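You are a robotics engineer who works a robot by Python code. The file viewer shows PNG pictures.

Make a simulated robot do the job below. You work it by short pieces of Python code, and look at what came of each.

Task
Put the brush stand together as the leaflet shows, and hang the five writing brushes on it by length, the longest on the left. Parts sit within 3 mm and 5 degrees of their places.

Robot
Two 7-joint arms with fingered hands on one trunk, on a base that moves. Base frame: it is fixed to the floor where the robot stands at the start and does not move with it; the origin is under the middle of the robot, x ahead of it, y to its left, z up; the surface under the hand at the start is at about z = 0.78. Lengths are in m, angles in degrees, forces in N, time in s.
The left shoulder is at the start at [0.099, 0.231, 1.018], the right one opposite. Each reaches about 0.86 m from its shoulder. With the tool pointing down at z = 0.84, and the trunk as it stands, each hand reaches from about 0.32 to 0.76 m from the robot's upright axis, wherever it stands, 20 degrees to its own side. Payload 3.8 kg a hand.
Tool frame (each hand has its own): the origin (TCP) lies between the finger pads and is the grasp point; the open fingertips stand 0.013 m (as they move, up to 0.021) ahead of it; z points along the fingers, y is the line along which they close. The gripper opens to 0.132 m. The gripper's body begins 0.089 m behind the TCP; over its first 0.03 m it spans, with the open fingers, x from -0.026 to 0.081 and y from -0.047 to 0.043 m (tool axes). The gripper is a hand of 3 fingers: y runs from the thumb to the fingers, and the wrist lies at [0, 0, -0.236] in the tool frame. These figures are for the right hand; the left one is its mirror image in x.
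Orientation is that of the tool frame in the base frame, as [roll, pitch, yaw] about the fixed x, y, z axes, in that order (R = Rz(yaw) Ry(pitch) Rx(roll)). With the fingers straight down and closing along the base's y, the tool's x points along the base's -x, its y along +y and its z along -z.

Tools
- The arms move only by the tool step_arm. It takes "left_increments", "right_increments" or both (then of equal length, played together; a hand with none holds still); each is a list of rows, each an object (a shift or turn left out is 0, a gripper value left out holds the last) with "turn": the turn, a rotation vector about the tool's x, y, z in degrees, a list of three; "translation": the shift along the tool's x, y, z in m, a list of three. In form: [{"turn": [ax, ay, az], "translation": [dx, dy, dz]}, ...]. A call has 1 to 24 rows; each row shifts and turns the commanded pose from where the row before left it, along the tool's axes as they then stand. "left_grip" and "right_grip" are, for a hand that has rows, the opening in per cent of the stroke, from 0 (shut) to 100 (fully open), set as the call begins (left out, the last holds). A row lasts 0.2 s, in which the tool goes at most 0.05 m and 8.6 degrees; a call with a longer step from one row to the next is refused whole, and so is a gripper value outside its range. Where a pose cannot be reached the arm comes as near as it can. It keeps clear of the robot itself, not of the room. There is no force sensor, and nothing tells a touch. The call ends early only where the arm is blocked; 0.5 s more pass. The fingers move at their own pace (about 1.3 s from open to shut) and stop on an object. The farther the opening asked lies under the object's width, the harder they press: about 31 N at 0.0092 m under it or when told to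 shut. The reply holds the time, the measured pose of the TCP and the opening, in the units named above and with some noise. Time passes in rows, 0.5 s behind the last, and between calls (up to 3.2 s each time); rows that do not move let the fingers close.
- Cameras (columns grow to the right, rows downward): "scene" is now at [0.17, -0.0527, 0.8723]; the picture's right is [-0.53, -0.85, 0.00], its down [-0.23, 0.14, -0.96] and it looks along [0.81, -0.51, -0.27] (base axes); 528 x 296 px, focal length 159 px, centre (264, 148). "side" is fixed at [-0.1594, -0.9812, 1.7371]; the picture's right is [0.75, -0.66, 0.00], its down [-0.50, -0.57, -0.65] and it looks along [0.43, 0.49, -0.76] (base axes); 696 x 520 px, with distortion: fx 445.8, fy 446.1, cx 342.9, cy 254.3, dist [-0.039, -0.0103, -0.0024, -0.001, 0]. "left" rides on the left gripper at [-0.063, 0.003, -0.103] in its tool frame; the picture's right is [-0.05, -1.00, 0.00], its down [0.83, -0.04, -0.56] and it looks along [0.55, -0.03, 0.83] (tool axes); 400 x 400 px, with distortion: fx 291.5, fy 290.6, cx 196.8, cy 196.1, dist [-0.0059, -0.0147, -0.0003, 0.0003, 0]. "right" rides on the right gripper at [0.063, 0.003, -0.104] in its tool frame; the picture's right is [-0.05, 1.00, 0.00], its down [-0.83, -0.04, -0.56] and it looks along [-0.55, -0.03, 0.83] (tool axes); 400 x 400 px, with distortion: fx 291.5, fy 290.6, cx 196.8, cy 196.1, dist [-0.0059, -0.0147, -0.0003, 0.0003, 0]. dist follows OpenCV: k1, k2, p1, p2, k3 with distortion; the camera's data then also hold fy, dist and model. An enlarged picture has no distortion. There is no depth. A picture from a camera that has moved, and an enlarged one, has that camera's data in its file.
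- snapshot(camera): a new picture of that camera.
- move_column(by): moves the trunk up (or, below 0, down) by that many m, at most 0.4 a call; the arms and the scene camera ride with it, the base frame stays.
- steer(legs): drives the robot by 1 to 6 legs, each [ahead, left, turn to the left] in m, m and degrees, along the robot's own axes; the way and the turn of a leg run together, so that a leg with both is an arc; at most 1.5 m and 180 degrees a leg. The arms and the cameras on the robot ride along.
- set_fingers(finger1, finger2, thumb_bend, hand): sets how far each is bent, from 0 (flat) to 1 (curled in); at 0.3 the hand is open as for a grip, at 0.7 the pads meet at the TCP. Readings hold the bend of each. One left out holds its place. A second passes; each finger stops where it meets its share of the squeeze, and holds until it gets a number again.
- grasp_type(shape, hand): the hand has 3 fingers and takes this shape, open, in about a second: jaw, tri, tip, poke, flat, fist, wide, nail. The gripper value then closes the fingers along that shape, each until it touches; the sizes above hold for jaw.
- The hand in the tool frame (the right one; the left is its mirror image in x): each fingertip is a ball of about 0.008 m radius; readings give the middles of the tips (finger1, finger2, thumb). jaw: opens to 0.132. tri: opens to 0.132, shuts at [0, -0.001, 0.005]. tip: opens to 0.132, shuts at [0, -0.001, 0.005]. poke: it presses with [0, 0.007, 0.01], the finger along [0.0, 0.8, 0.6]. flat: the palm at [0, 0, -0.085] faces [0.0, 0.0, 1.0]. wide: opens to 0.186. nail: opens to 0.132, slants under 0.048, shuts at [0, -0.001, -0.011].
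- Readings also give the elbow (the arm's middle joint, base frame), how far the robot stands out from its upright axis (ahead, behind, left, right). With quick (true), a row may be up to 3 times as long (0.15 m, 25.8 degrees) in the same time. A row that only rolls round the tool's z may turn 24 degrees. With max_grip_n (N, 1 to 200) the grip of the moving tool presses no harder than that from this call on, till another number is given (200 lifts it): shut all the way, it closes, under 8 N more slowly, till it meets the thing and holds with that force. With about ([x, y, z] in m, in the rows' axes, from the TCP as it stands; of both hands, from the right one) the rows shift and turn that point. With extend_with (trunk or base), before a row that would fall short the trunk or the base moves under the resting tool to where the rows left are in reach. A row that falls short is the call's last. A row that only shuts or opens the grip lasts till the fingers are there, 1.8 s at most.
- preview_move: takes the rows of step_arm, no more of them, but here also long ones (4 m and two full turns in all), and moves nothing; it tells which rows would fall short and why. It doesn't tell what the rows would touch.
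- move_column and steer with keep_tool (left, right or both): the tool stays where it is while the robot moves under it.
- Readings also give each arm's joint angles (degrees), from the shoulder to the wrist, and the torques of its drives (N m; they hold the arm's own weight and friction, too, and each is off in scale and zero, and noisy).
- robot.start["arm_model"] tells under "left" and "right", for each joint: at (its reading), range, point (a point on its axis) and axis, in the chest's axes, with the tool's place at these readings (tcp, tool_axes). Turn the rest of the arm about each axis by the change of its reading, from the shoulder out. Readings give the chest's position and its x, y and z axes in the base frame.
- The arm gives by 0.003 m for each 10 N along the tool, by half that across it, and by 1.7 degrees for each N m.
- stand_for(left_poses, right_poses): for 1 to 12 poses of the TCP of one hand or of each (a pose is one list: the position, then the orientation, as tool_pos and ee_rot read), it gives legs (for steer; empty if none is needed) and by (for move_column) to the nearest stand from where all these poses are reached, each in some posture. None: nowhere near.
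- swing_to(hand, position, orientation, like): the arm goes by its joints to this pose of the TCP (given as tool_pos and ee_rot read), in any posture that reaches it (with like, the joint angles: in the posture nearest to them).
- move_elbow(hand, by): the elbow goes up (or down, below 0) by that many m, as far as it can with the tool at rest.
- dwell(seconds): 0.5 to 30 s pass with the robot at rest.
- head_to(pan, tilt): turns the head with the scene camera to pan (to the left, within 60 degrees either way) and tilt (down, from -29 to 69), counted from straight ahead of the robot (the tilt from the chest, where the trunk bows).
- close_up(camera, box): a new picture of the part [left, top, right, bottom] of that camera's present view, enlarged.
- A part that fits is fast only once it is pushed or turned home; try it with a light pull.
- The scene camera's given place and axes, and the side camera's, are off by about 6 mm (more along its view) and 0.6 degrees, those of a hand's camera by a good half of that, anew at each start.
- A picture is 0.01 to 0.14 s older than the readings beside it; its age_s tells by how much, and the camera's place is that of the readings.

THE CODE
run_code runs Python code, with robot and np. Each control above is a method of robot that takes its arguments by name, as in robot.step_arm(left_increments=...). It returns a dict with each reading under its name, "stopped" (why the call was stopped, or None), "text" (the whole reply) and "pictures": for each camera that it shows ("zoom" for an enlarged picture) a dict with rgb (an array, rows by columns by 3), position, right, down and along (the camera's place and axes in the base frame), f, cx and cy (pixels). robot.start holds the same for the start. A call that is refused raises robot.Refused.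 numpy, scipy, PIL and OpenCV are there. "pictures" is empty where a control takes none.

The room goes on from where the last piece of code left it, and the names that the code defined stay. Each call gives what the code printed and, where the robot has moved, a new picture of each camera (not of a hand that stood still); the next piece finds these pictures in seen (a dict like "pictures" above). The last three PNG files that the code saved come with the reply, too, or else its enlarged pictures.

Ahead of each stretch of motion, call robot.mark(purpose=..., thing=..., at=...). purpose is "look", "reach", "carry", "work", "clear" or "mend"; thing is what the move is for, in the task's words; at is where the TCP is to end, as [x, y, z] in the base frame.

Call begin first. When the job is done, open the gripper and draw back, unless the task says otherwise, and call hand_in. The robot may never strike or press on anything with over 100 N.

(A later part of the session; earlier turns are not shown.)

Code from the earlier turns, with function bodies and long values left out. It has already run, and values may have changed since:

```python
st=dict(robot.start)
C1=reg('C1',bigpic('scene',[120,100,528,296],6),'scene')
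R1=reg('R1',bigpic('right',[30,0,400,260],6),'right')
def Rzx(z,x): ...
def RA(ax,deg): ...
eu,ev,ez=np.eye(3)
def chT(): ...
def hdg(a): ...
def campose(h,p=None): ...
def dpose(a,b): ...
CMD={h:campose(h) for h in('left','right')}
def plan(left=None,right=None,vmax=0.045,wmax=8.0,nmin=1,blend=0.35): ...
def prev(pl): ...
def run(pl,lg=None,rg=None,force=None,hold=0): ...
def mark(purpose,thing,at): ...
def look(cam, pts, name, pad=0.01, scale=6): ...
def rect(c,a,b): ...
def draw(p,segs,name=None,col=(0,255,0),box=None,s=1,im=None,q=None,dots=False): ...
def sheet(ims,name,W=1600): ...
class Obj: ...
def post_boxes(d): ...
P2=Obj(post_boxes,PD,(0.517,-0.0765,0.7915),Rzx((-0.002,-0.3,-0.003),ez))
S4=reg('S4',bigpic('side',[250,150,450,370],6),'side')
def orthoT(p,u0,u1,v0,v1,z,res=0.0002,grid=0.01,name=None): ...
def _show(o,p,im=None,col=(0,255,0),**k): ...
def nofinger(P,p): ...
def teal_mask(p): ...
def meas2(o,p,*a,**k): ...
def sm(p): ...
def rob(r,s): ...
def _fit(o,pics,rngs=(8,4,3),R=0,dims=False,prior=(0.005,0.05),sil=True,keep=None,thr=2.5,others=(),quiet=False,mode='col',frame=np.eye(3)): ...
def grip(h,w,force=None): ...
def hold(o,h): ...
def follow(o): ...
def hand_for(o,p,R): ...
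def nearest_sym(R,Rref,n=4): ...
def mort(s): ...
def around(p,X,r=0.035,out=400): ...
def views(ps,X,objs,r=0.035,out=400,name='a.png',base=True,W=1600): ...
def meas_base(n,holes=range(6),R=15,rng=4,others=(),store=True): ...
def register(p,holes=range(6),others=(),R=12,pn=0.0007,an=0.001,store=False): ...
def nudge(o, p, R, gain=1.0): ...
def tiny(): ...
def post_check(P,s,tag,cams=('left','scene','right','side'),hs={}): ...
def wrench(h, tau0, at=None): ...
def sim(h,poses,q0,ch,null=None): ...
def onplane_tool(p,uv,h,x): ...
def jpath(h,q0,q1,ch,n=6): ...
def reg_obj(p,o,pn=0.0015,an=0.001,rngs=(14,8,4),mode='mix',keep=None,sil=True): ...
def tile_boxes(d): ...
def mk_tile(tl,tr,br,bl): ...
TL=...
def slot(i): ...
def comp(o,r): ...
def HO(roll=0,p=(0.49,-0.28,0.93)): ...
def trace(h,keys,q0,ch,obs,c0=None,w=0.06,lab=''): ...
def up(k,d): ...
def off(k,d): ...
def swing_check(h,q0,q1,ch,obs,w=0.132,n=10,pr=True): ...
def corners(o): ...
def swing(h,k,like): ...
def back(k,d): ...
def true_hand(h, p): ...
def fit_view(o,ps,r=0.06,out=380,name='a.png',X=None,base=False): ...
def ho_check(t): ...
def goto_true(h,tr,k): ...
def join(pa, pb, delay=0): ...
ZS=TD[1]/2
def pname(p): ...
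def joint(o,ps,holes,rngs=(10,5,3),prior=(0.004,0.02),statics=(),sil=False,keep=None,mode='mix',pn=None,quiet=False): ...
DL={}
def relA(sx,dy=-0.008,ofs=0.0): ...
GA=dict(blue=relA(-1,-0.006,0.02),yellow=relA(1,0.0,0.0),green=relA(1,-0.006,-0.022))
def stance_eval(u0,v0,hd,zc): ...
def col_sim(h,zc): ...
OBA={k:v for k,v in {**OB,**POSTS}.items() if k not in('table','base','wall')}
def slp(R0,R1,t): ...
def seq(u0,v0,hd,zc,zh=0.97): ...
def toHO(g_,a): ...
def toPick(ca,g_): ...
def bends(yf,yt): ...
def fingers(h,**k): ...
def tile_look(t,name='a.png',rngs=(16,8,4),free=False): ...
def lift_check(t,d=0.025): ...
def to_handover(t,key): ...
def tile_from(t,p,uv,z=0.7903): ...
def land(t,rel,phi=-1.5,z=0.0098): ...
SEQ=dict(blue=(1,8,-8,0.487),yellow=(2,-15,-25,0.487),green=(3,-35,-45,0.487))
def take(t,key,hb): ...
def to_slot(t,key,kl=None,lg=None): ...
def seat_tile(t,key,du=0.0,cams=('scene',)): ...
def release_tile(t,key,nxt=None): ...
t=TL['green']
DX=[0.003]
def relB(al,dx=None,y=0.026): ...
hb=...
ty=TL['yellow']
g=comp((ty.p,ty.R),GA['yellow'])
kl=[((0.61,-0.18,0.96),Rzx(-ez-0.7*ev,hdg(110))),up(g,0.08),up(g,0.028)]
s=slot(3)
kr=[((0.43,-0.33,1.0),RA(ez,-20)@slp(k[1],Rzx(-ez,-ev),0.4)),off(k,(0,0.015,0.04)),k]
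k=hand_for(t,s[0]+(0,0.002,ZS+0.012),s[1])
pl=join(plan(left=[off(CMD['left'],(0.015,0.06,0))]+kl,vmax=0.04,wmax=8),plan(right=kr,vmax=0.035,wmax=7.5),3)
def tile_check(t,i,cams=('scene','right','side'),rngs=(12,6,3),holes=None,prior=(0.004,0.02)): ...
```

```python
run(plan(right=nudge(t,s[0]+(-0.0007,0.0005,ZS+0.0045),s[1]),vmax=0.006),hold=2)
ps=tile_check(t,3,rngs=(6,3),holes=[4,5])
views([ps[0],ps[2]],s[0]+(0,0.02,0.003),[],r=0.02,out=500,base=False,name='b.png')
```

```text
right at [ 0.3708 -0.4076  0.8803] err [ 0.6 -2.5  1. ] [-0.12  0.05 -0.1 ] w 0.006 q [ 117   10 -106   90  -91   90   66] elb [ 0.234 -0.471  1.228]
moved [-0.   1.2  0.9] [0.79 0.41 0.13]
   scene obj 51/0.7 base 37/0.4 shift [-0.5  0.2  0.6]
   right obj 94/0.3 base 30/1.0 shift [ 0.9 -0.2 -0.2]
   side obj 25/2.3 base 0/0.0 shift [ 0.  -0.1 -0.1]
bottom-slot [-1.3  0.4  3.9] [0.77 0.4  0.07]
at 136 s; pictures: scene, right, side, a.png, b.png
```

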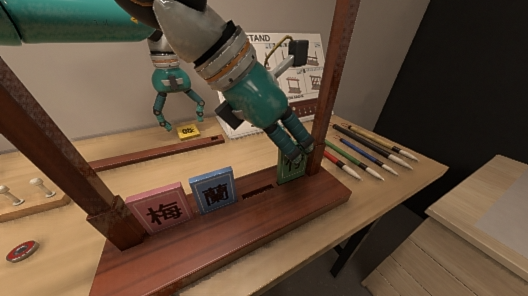

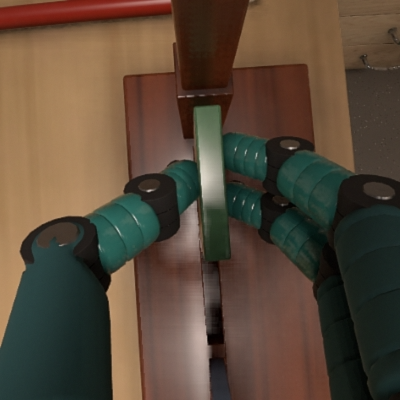

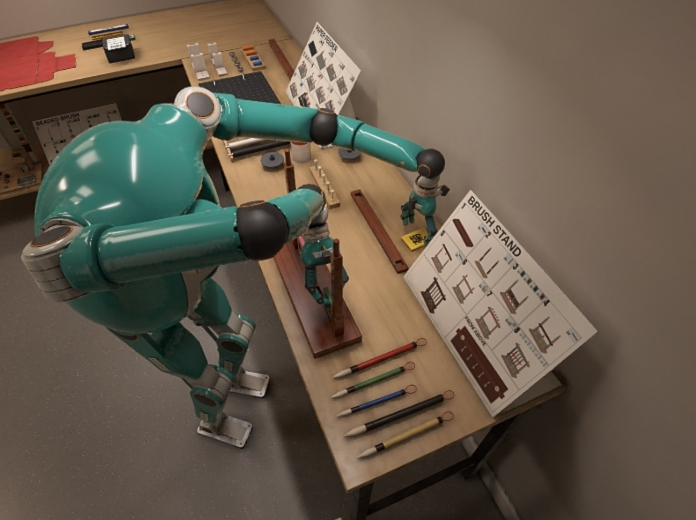

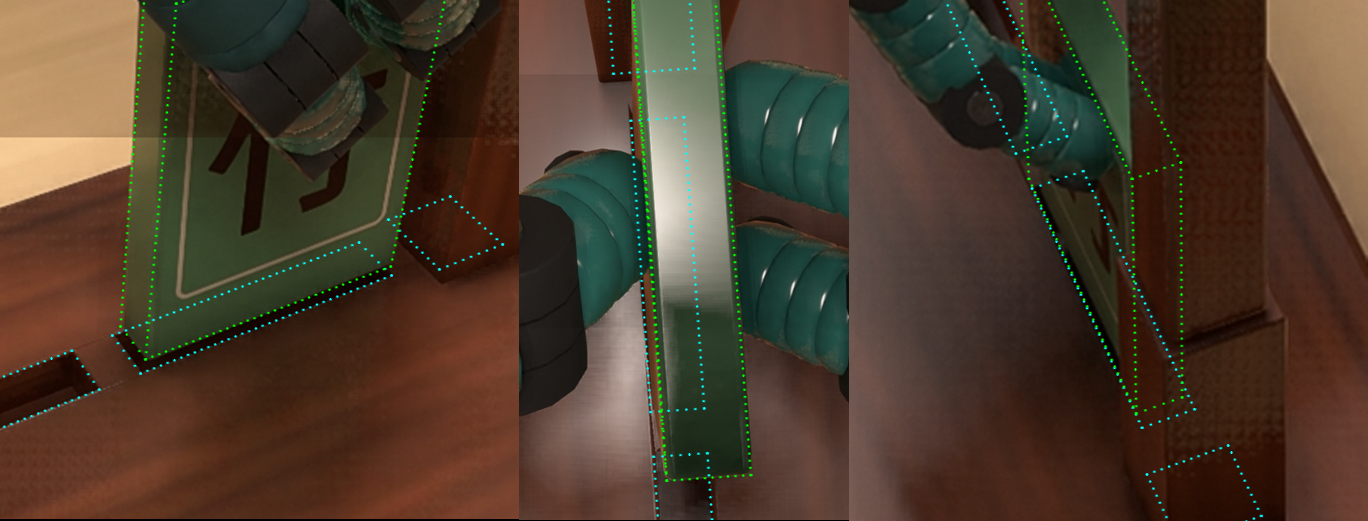

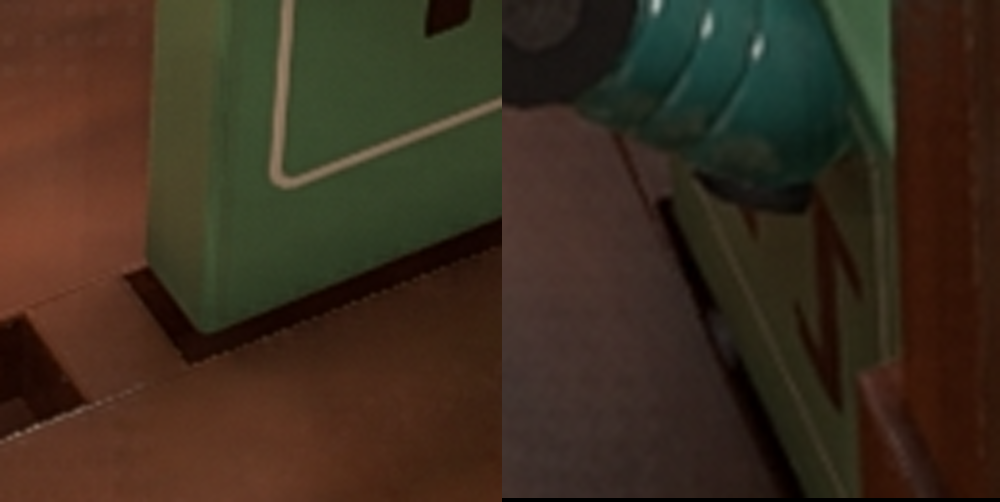

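```python
tau0=list(st['right_joint torques']); c=CMD['right']
mark('work','the green tile, into its slot',c[0]-(0,0,0.013))
run(plan(right=off(c,(-0.0002,0,-0.007)),vmax=0.003)); F=wrench('right',tau0); print(F)
if F[0][2]<3.5:
    run(plan(right=off(c,(-0.0002,0,-0.015)),vmax=0.003),hold=1); print(wrench('right',tau0))
ps=[look(c_,[s[0]+(0,0.04,0),s[0]+(0,-0.04,0),s[0]+(0,0,0.05)],'t'+c_,0.012) for c_ in('scene','side')]
views(ps,s[0]+(0,0,0.008),[],r=0.04,base=False,out=400)
```

```text
right at [ 0.3708 -0.4049  0.8769] err [0.8 0.2 4.6] [-0.18  0.02 -0.15] w 0.0061 q [ 117   10 -106   89  -91   89   66] elb [ 0.234 -0.469  1.228]
(array([-0.3,  2.5,  8.6]), array([0.23, 0.01, 0.04]))
at 137 s; pictures: scene, right, side, a.png
```

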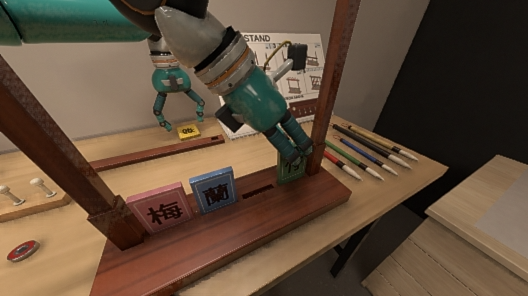

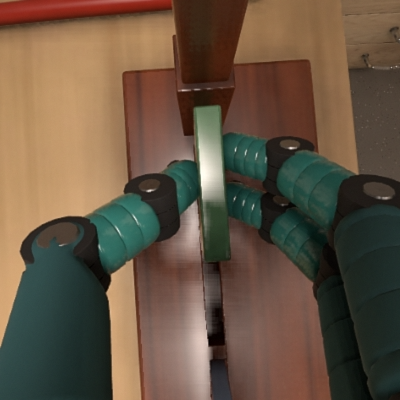

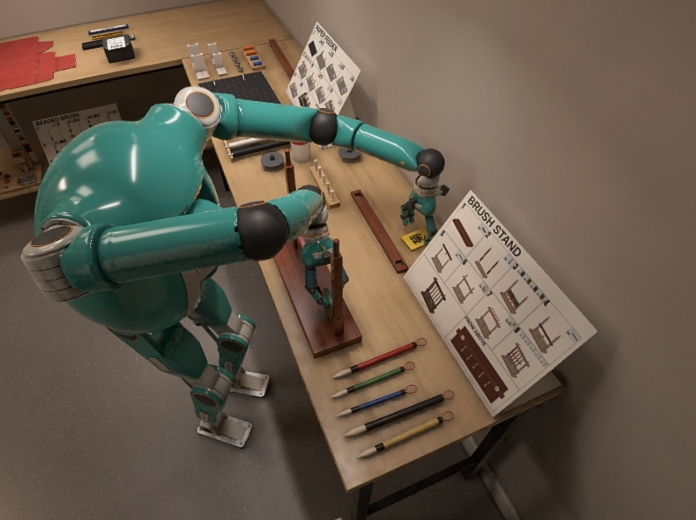

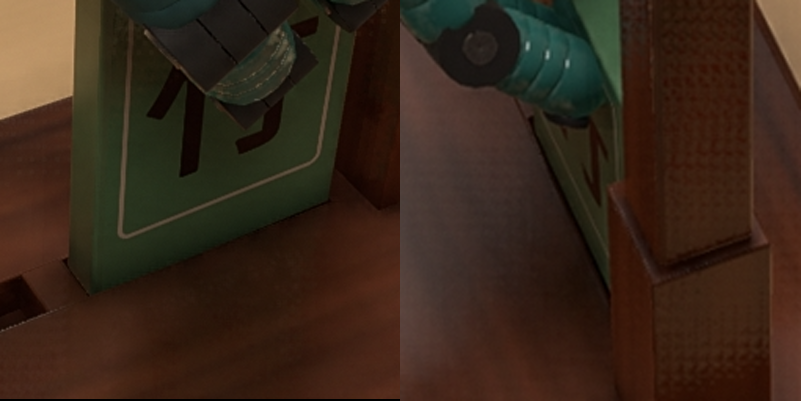

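```python
pr=look('right',[s[0]+(0,0.04,0),s[0]+(0,-0.04,0)],'tr',0.012); pr['d']=DL['right'].copy(); ps[0]['d']=DL['scene'].copy()
def brighten(p): q=dict(p); q['rgb']=np.clip(p['rgb'].astype(float)**0.7*7.5,0,255).astype(np.uint8); return q
ims=[]
for p,X in[(ps[0],s[0]+(0,0.027,0)),(ps[0],s[0]+(0,-0.027,0)),(ps[1],s[0]+(0,0.015,0))]:
    k=around(p,X,0.012 if p is ps[0] else 0.02,450); ims.append(draw(brighten(p),[],**k))
ims.append(draw(brighten(pr),[],**around(pr,s[0],0.045,450)))
sheet(ims,'a.png',1400)
```

```text
at 137 s; pictures: a.png
```

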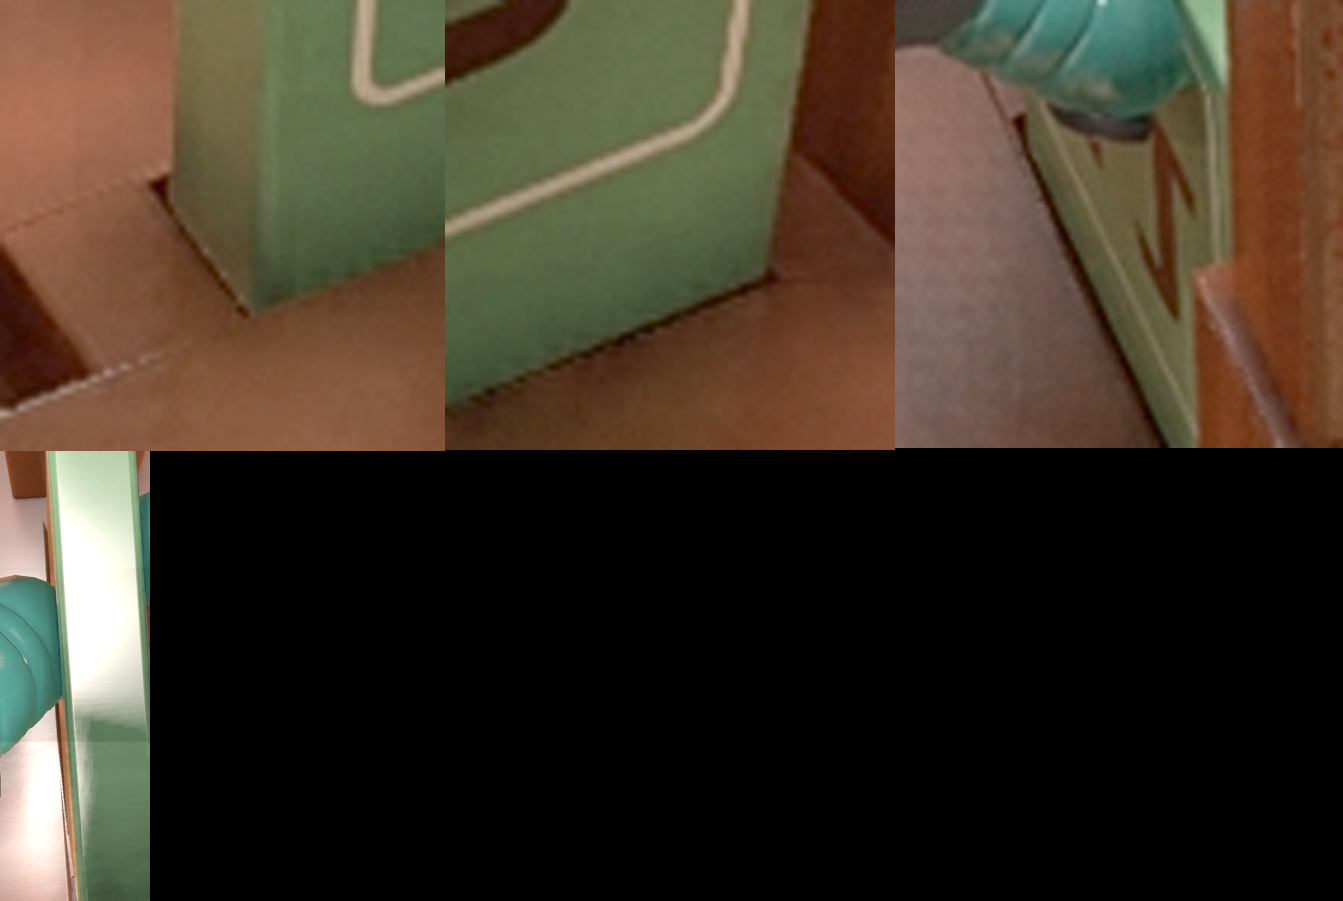

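```python
mark('mend','the green tile, into its slot',c[0]-(0,0,0.013))
c1=CMD['right']; k=(c1[0]+(0.0011,-0.0007,0.003),RA(ez,-0.4)@c1[1])
run(plan(right=[up(c1,0.003),k,up(k,-0.002)],vmax=0.002),hold=1); F=wrench('right',tau0); print(F)
ps=[look(c_,[s[0]+(0,0.04,0),s[0]+(0,-0.04,0),s[0]+(0,0,0.05)],'t'+c_,0.012) for c_ in('scene',)]; ps[0]['d']=DL['scene'].copy()
sheet([draw(brighten(ps[0]),[],**around(ps[0],s[0]+(0,y,0),0.012,350)) for y in(0.027,-0.027)],'a.png')
```

```text
right at [ 0.3717 -0.4083  0.8737] err [ 0.6 -2.5  0.4] [-0.12  0.11 -0.22] w 0.006 q [ 117   10 -106   89  -91   89   66] elb [ 0.232 -0.471  1.223]
(array([-1.1,  0.9,  0.3]), array([0.03, 0.01, 0.06]))
at 138 s; pictures: scene, right, side, a.png
```

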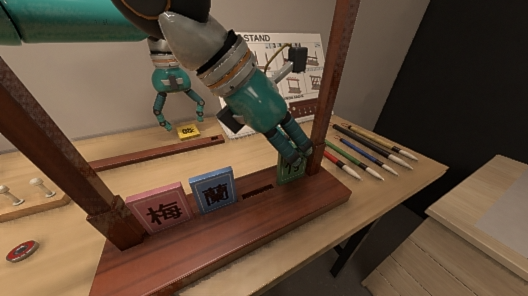

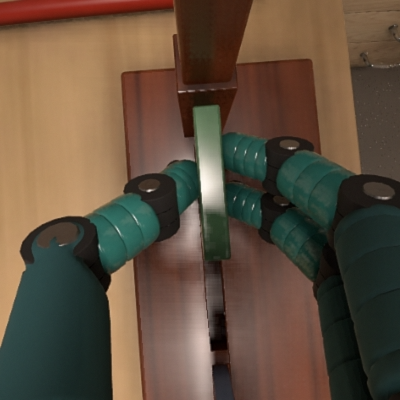

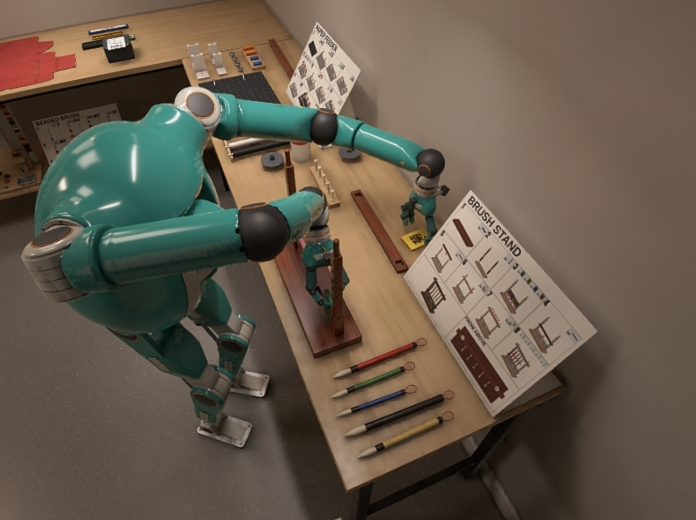

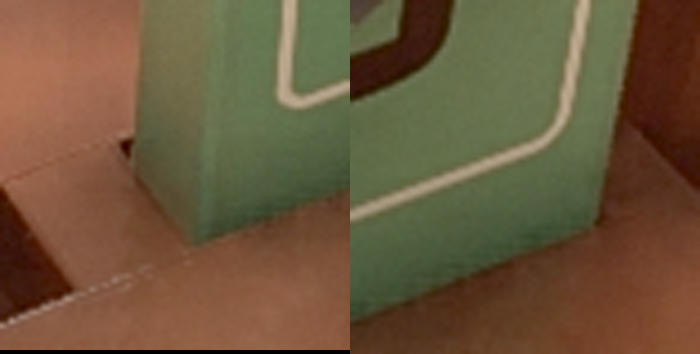

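```python
mark('work','the green tile, into its slot',CMD['right'][0]-(0,0,0.009))
run(plan(right=off(CMD['right'],(0,0.0005,-0.009)),vmax=0.003),hold=1); print(wrench('right',tau0))
ps=tile_check(t,3,rngs=(8,4,3),holes=[4],cams=('scene','right'))
```

```text
right at [ 0.3714 -0.4062  0.8679] err [ 0.3 -0.9  3.6] [-0.23 -0.01 -0.26] w 0.0059 q [ 116    9 -107   88  -92   89   66] elb [ 0.235 -0.469  1.218]
(array([-2.2, -0. , 11.2]), array([ 0.28, -0.15,  0.15]))
moved [ 0.8 -1.6  0.6] [-0.26 -0.64 -0.22]
   scene obj 45/0.7 base 34/0.5 shift [-0.5  0.4  0.5]
   right obj 86/0.7 base 37/0.2 shift [ 1.2 -1.5 -0. ]
bottom-slot [ 0.5 -0.  -7.8] [ 0.41 -0.31 -0.7 ]
at 140 s; pictures: scene, right, side, a.png
```

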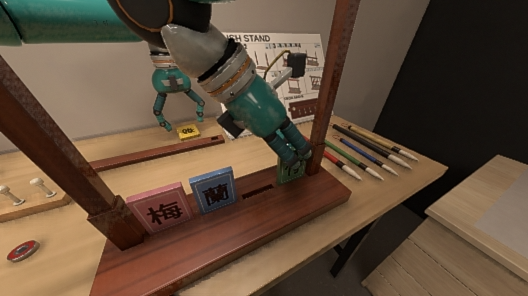

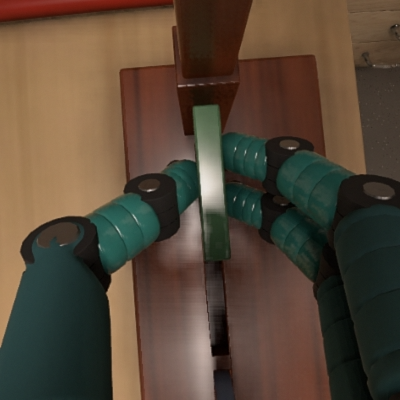

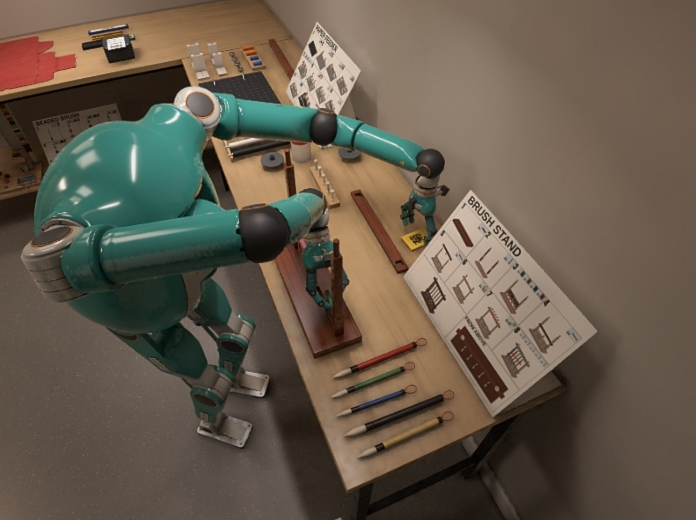

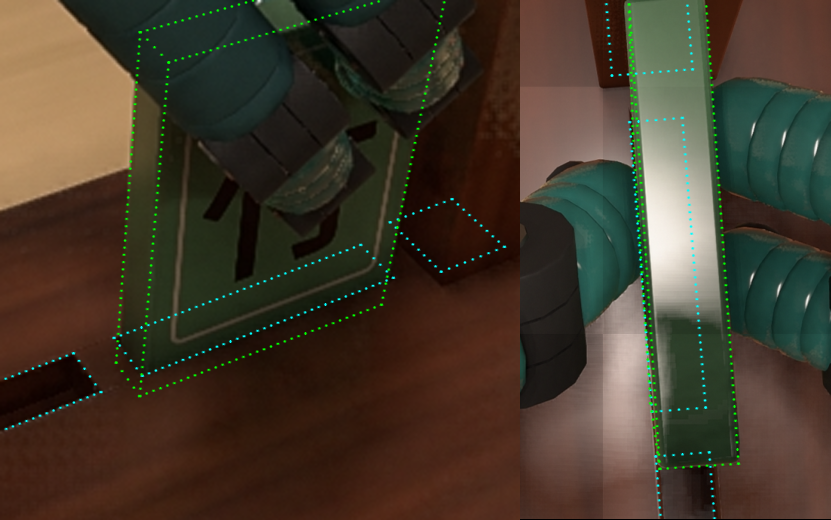

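```python
release_tile(t,'green')
t=TL['yellow']; Lp=tile_look(t,rngs=(8,5,3)); mark('reach','the yellow tile',t.p)
if abs(t.p[2]-0.7855)<0.002:
    tau0=land(t,relA(1,0.002,0.0))
    if campose('left')[0][2]-t.p[2]<0.012:
        grip('left',0,force=20); print(wrench('left',tau0))
        tile_look(t,free=True,rngs=(8,5,3)); hold(t,'left'); print(t.rel)
```

```text
right at [ 0.3718 -0.4072  0.8669] err [ 0.7 -1.8 -0.4] [-0.14  0.13 -0.3 ] w 0.0314 q [ 116    9 -107   88  -92   89   66] elb [ 0.234 -0.47   1.219]
 right 9 rows q [122  29 -82  99 -70  82  93] elb [ 0.18 -0.55  1.3 ] min clear 37 postL @1 end 68 margin 23 jump 4 err 0.0
right at [ 0.3607 -0.3121  1.0314] err [ 0.7 -2.1  1.4] [-0.06  0.11  0.04] w 0.0339 q [122  30 -82  99 -69  82  92] elb [ 0.179 -0.547  1.301]
p [ 0.7042 -0.2434  0.7842] moved [-0.5 -0.6 -1.2] [-0.    0.02  0.03] n,med [(75, 0.29)] 
left at [ 0.7006 -0.2435  0.795 ] err [-1.6  0.1  0.9] [-0.18 -0.02 -0.14] w 0.0738 q [  68   46  -47   55 -113   88  -30] elb [ 0.508 -0.027  1.062]
(array([0.3, 0.9, 2.1]), array([-0.16,  0.23, -0.02])) rel z 0.010733225884529407
left at [ 0.7014 -0.2426  0.7944] err [-0.8  1.   0.4] [-0.37 -0.05 -0.07] w 0.0527 q [  68   46  -46   56 -113   87  -30] elb [ 0.509 -0.023  1.062]
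   tips [[-0.0122, 0.0327, 0.005], [0.0127, 0.0324, 0.0051], [0.0002, -0.0366, 0.0041]]
(array([-0.8, -1.4,  2.6]), array([-0.09, -0.17,  0.12]))
p [ 0.7036 -0.2437  0.7826] moved [-0.6 -0.3 -1.7] [-0.04 -0.04  0.38] n,med [(71, 0.39)] 
(array([-0.0021, -0.0016,  0.0119]), array([[ 0.0079,  1.    ,  0.    ],
       [ 0.9998, -0.0079,  0.0205],
       [ 0.0205, -0.0001, -0.9998]]))
at 145 s; pictures: scene, right, left, side, a.png
```

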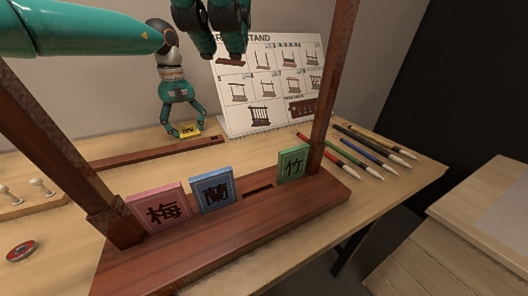

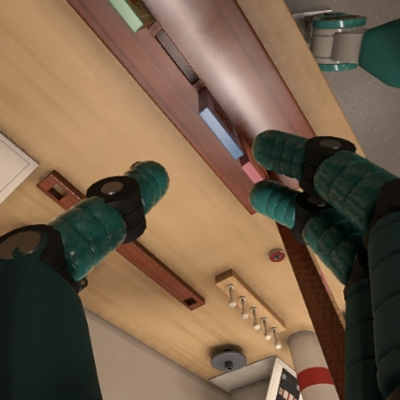

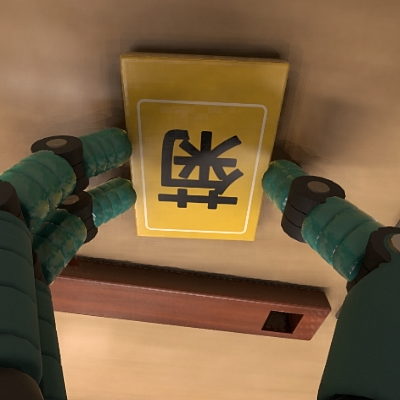

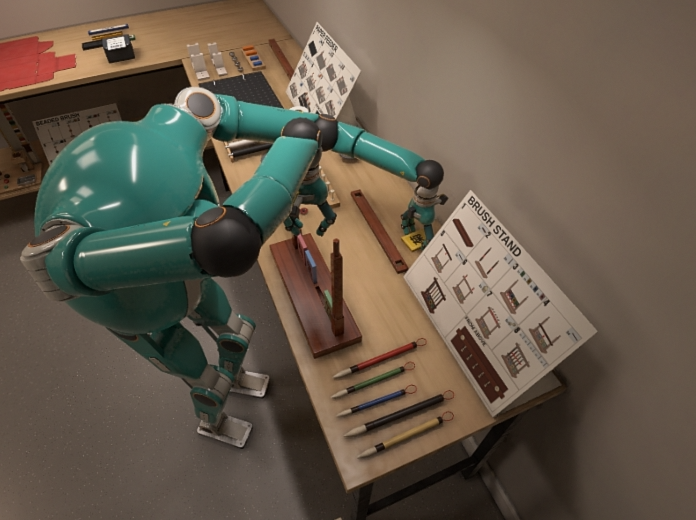

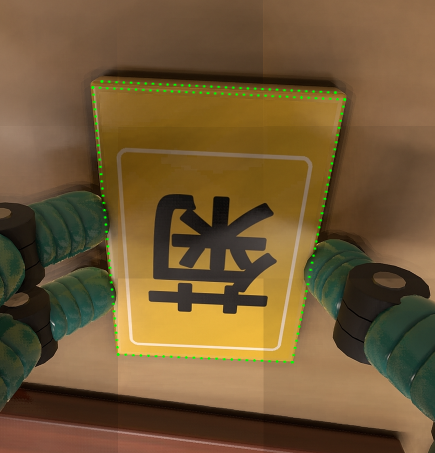

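```python
DX[0]=0.0; SEQ['yellow']=(2,-12,-20,0.485)
t.rel=(np.array([-0.003,-0.0015,0.0108]),t.rel[1])
mark('carry','the yellow tile',(0.48,-0.31,1.0))
if lift_check(t) and to_handover(t,'yellow'):
    ps=ho_check(t); hb=true_hand('right',ps[1]); print('tile in right hand',hb[1].T@(t.p-hb[0]),(hb[1].T@t.R).round(3))
```

```text
left at [ 0.7011 -0.2424  0.8201] err [-1.1  1.2  1.1] [ 0.04  0.33 -0.13] w 0.0523 q [  70   48  -46   58 -112   90  -29] elb [ 0.512 -0.024  1.072]
p [ 0.7046 -0.2429  0.8095] moved [0.4 0.4 0.2] [ 0.14  0.43 -0.1 ] n,med [(70, 0.26)] 
slip 0.6 0.0523
 left 17 rows q [ 11  45  -3 124 -78  31  20] elb [0.35 0.18 0.93] min clear 41 roll @10 end 62 margin 20 jump 6 err 0.0
 right 11 rows q [125  20 -89  76 -70  75 133] elb [ 0.21 -0.5   1.3 ] min clear 69 postR @0 end 103 margin 33 jump 11 err 0.0
18 rows: every row is in reach
left at [ 0.4826 -0.309   1.0027] err [-0.3  0.4 -0.2] [-0.06  0.12  0.1 ] w 0.0522 q [ 11  42  -1 124 -80  35  21] elb [0.341 0.174 0.915]
right at [ 0.4702 -0.3208  1.0737] err [ 0.7 -0.8  0.7] [-0.09  0.21 -0.04] w 0.0339 q [128  22 -86  74 -68  80 132] elb [ 0.197 -0.497  1.319]
p [ 0.4853 -0.3183  0.9982] moved [ 0.6  1.2 -1.5] [ 1.04 -0.58  0.76] n,med [(46, 2.03), (78, 0.54), (40, 1.83)] 
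cam shift [-0.8383 -1.0626 -2.121 ] [ 0. -0. -0.] 32 0.43007616175096863
tile in right hand [-0.0059  0.0036  0.0748] [[ 0.976  0.219  0.013]
 [-0.008 -0.023  1.   ]
 [ 0.219 -0.975 -0.021]]
at 150 s; pictures: scene, right, left, side, a.png
```

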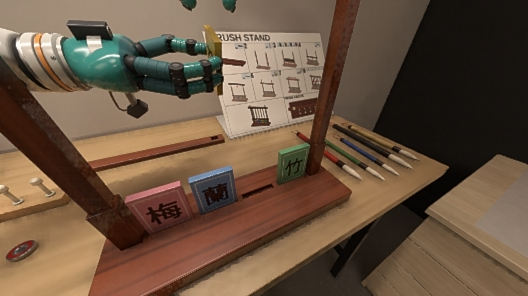

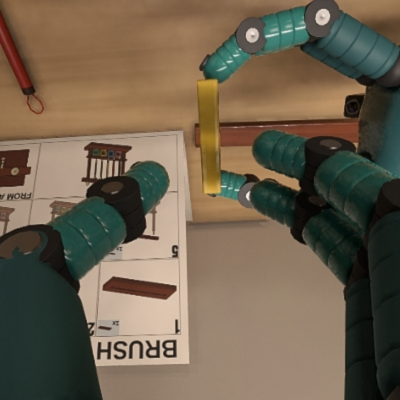

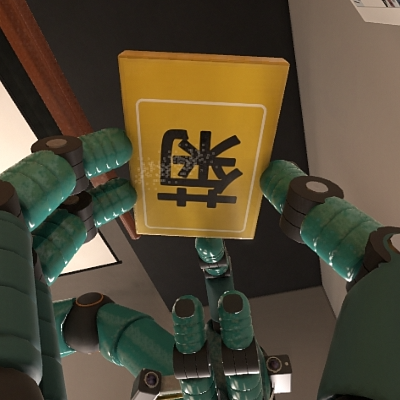

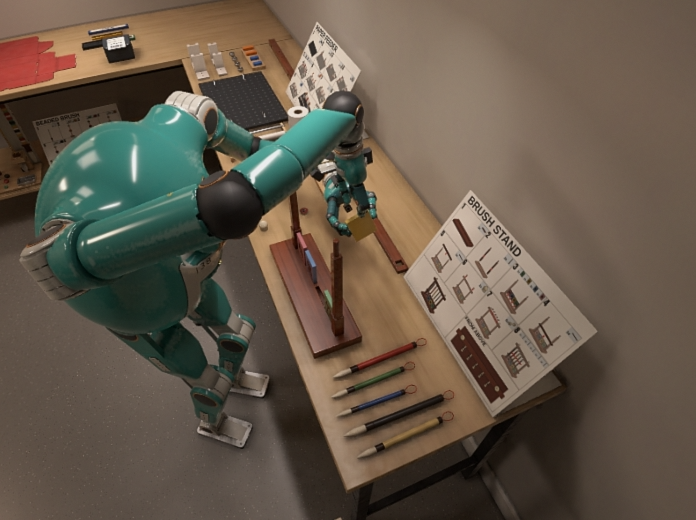

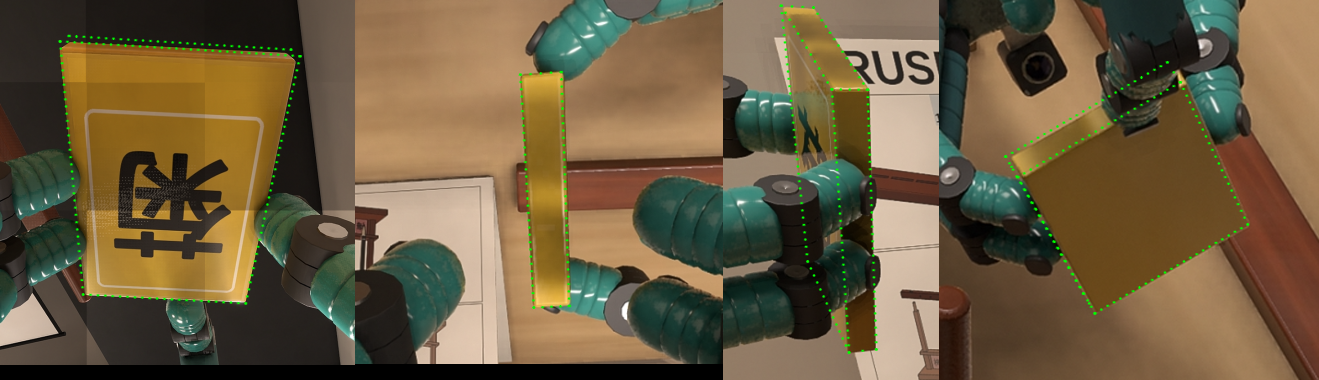

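```python
take(t,'yellow',hb)
def rail_boxes(d): return [([-d[0]/2,-d[1]/2,-d[2]/2],[d[0]/2,d[1]/2,d[2]/2])]
def holes_extra(w,pitch,h,axis=2):
    out=[]
    for s_ in(1,-1):
        for zs in(1,-1):
            n=np.eye(3)[2]*zs
            for a,b in rect((0,s_*pitch/2,zs*h/2),(w/2,0,0),(0,w/2,0)): out.append((a,b,n,n))
    return out
RAIL=Obj(rail_boxes,[0.034,0.350,0.014,0.0204,0.300],(0.6148,-0.1595,0.787),RA(ez,-1.25),extra=lambda d:holes_extra(d[3],d[4],d[2]))
Sr=look('side',corners(RAIL),'Sr',0.02)
RAIL.fit([R1,S4,Sr,C1],rngs=(10,5,3),dims=True,sil=False,mode='mix',prior=((0.005,0.005,0.002),(0.002,0.002,0.05)))
sheet([RAIL.show(R1,box=(900,600,2200,1150)),RAIL.show(Sr)],'b.png',2000)
gR=(RAIL.p+(0,0,0.008),Rzx(-ez,RAIL.R[:,1])); ch=chT()
klR=[off(CMD['left'],(0.02,0.06,0)),((0.58,-0.18,0.95),Rzx(-ez-0.7*ev,hdg(175))),up(gR,0.07),up(gR,0.03)]
q=trace('left',klR+[gR],st['left_joint angles'],ch,OBA,w=0.06)
top=(np.array((0.37,-0.304,1.16)),Rzx(-ez,ev))
q=trace('left',[up(gR,0.08),(np.array((0.55,-0.22,1.13)),gR[1]),(np.array((0.45,-0.29,1.175)),top[1]),top],q,ch,OBA,c0=gR,w=0.034)
q=trace('left',[up(top,-0.268)],q,ch,OBA,c0=top,w=0.034)
```

```text
right at [ 0.476  -0.3174  1.0286] err [-0.   0.7  0.6] [ 0.03  0.15 -0.02] w 0.0339 q [124  21 -88  76 -71  74 132] elb [ 0.205 -0.5    1.295]
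right at [ 0.4761 -0.3173  1.0289] err [0.2 0.8 0.9] [ 0.08  0.11 -0.06] w 0.0044 q [124  21 -88  76 -71  74 132] elb [ 0.205 -0.5    1.295]
   tips [[0.0118, 0.0103, 0.0047], [-0.0124, 0.0103, 0.0058], [-0.0006, -0.0116, 0.0036]]
(array([-0.3,  0.8,  0.3]), array([-0.04,  0.03,  0.02])) 0.0522
left at [ 0.4833 -0.3079  1.0042] err [0.4 1.6 1.2] [-0.05  0.2   0.12] w 0.0764 q [ 11  42  -1 124 -80  35  21] elb [0.343 0.174 0.916]
   tips [[-0.0121, 0.0466, 0.0054], [0.0115, 0.0457, 0.0044], [-0.0001, -0.0476, 0.0038]]
p [ 0.4861 -0.3156  1.0007] moved [0.5 0.2 0.4] [-0.43  0.08  0.03] n,med [(57, 0.61)] 
(array([-0.0058,  0.0012,  0.0291]), array([[ 0.9785,  0.2064,  0.0016],
       [-0.0031,  0.0068,  1.    ],
       [ 0.2064, -0.9784,  0.0073]]))
p [ 0.6144 -0.1592  0.7875] moved [-0.4  0.3  0.5] [-0.08  0.02 -0.02] n,med [(182, 0.34), (94, 0.53), (65, 0.48), (69, 0.65)] [0.0325 0.3493 0.013  0.0199 0.2997]
 left 28 rows q [  47   62  -36   94 -111   90 -112] elb [0.48 0.11 1.04] min clear 46 roll @8 end 93 margin 18 jump 7 err 0.0
 left 14 rows q [111  53 -52 109 -64 110 -55] elb [ 0.51 -0.06  1.28] min clear 97 roll @0 end 99 margin 0 jump 9 err 0.0
 left 8 rows q [ 84  49 -69 123 -98  90 -54] elb [ 0.52 -0.05  1.13] min clear 21 postL @7 end 21 margin 6 jump 5 err 0.0
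at 154 s; pictures: scene, right, left, side, a.png, b.png
```

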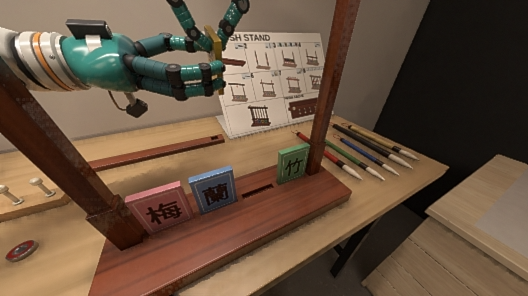

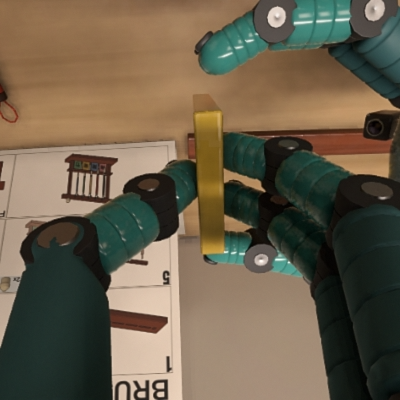

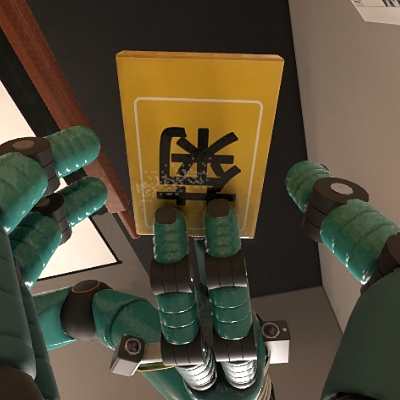

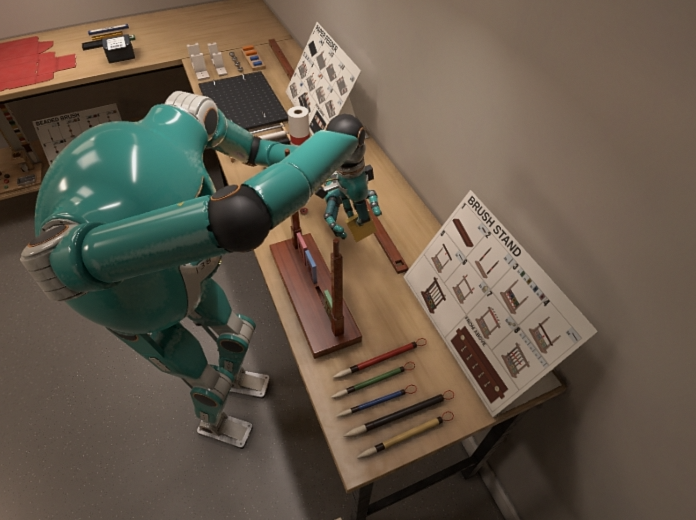

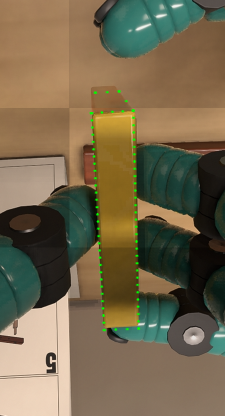

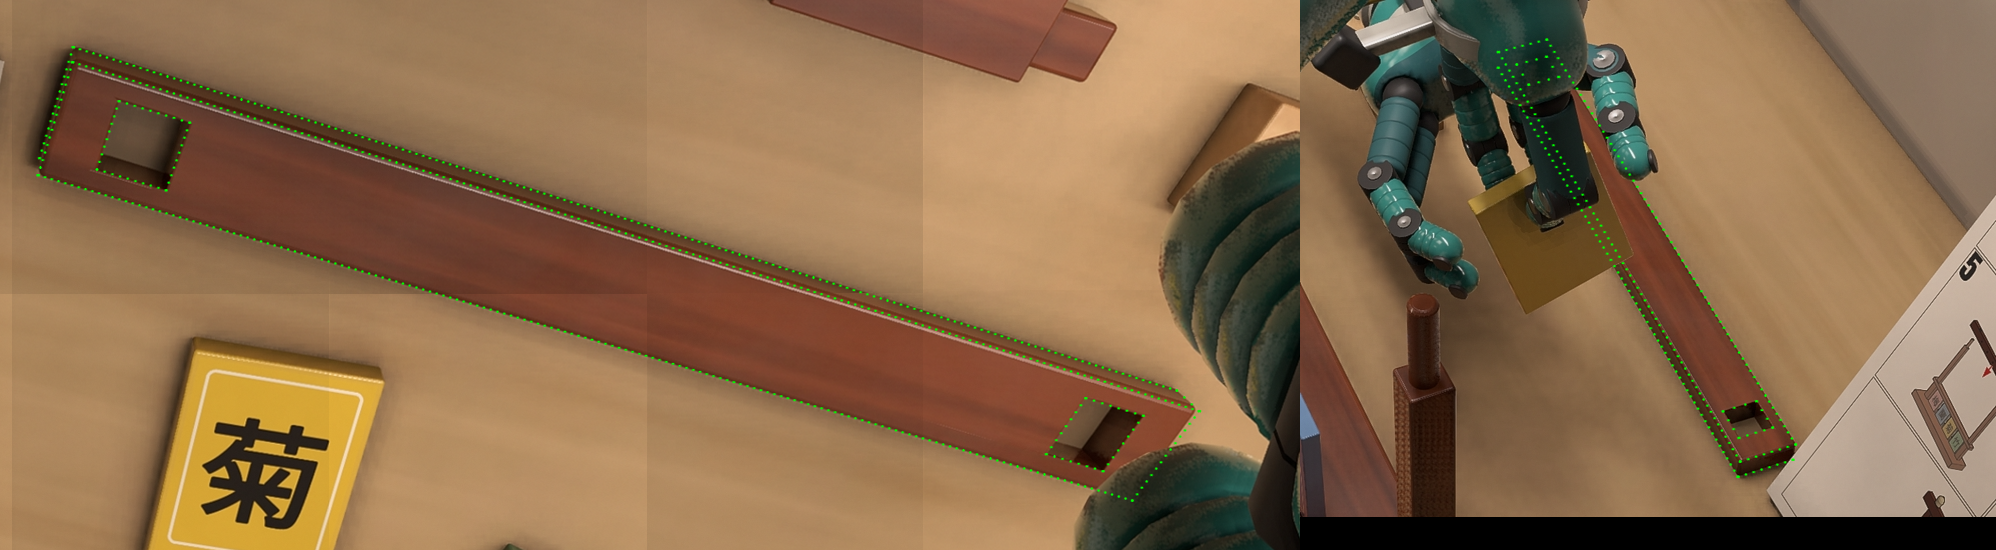

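```python
RAIL.dims=np.array([0.0328,0.3495,0.0135,0.020,0.300])
s=slot(2); k=hand_for(t,s[0]+(0,0,ZS+0.012),s[1]); kr=[((0.43,-0.325,1.02),RA(ez,-20)@k[1]),up(k,0.075),k]
trace('right',kr,st['right_joint angles'],chT(),OBA,w=0.02)
klR[0]=off(CMD['left'],(0.01,0.06,0))
pl=join(plan(left=klR,vmax=0.045,wmax=8.4),plan(right=kr,vmax=0.035,wmax=7.5,blend=0.25),3)
if prev(pl):
    mark('carry','the yellow tile',k[0]); run(pl,hold=1,lg=0.062)
    DL.pop('side',None)
    ps=tile_check(t,2,rngs=(14,8,4,3),holes=[4])
```

```text
right 15 rows q [113  19 -94  96 -87  79  63] elb [ 0.22 -0.52  1.23] min clear 43 postR @12 end 43 margin 23 jump 8 err 0.0
26 rows: every row is in reach
left at [ 0.6136 -0.1566  0.8249] err [-0.9  2.6 -0.5] [-0.16  0.46 -0.26] w 0.0619 q [  48   64  -34   96 -109   93 -112] elb [0.49  0.117 1.056]
right at [ 0.3714 -0.3389  0.89  ] err [-0.2 -1.3  0.2] [ 0.11 -0.19 -0.16] w 0.0044 q [114  19 -95  95 -87  78  63] elb [ 0.218 -0.518  1.23 ]
moved [ 2.6 -0.1 -2.5] [-1.38 -1.23  0.39]
   scene obj 50/0.3 base 22/0.2 shift [-0.5  0.3  0.4]
   right obj 75/0.5 base 0/0.0 shift [ 2.5  0.  -0.8]
   side obj 27/0.1 base 15/0.4 shift [-0.2  0.  -0. ]
bottom-slot [ 3.5 -2.3  9.7] [-1.27 -1.42  0.24]
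at 161 s; pictures: scene, right, left, side, a.png
```

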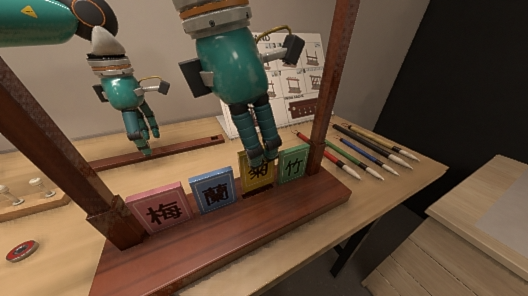

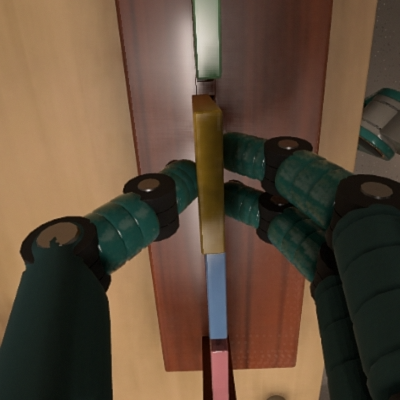

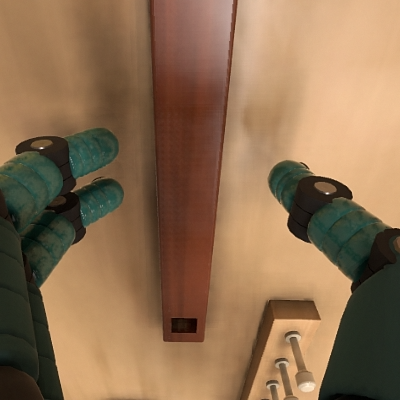

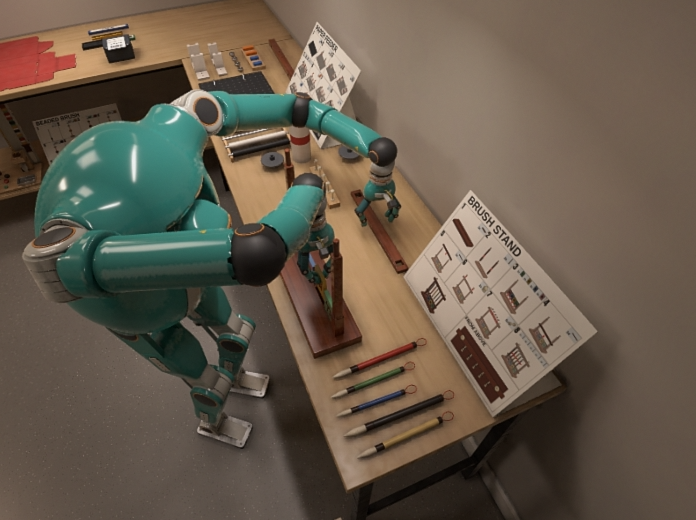

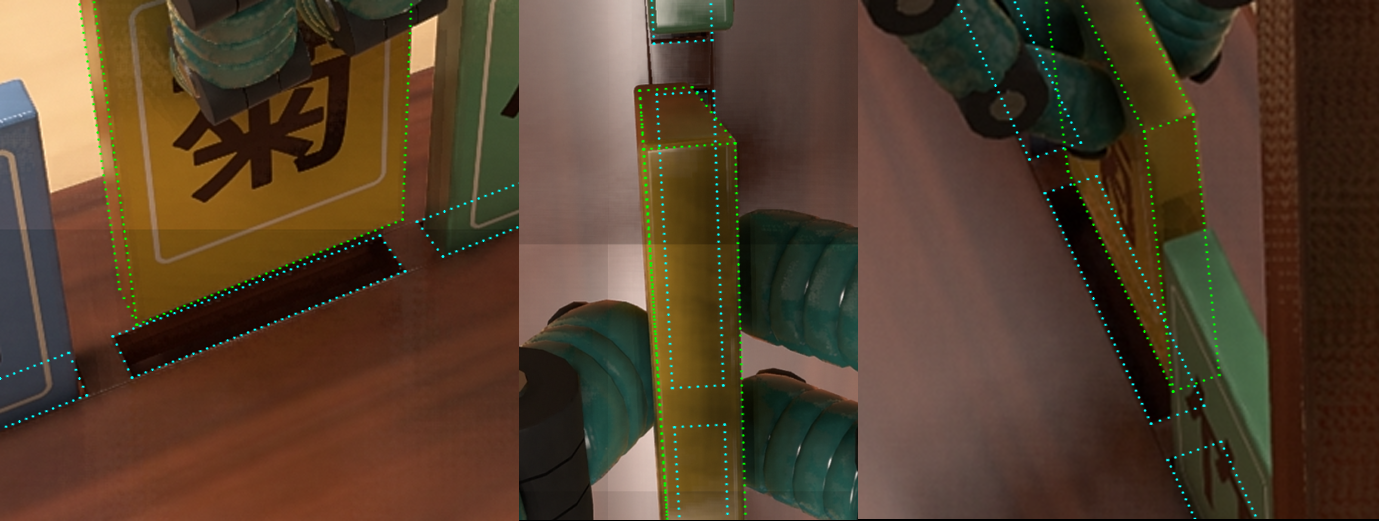

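```python
run(plan(right=nudge(t,s[0]+(0,0,ZS+0.003),s[1]),vmax=0.005),hold=2)
ps=tile_check(t,2,rngs=(6,3),holes=[4])
sheet([draw(brighten(p),[],**around(p,s[0]+(0,y,0),r,380)) for p,y,r in[(ps[0],0.027,0.012),(ps[0],-0.027,0.012),(ps[1],-0.03,0.014),(ps[2],0.0,0.03)]],'b.png')
```

```text
right at [ 0.3705 -0.3382  0.883 ] err [ 0.6 -1.2 -0.1] [ 0.13 -0.09  0.11] w 0.0044 q [112  19 -94  94 -86  78  61] elb [ 0.214 -0.521  1.222]
moved [-0.7  0.1  0.4] [-0.67 -0.69 -0.19]
   scene obj 50/0.5 base 9/0.0 shift [-0.4  0.2  0.3]
   right obj 95/0.7 base 0/0.0 shift [ 1.3  0.6 -0.8]
   side obj 26/0.4 base 0/0.0 shift [-0.2  0.  -0. ]
bottom-slot [ 0.5 -0.2  3.1] [-0.65 -0.6   0.09]
at 162 s; pictures: scene, right, side, a.png, b.png
```

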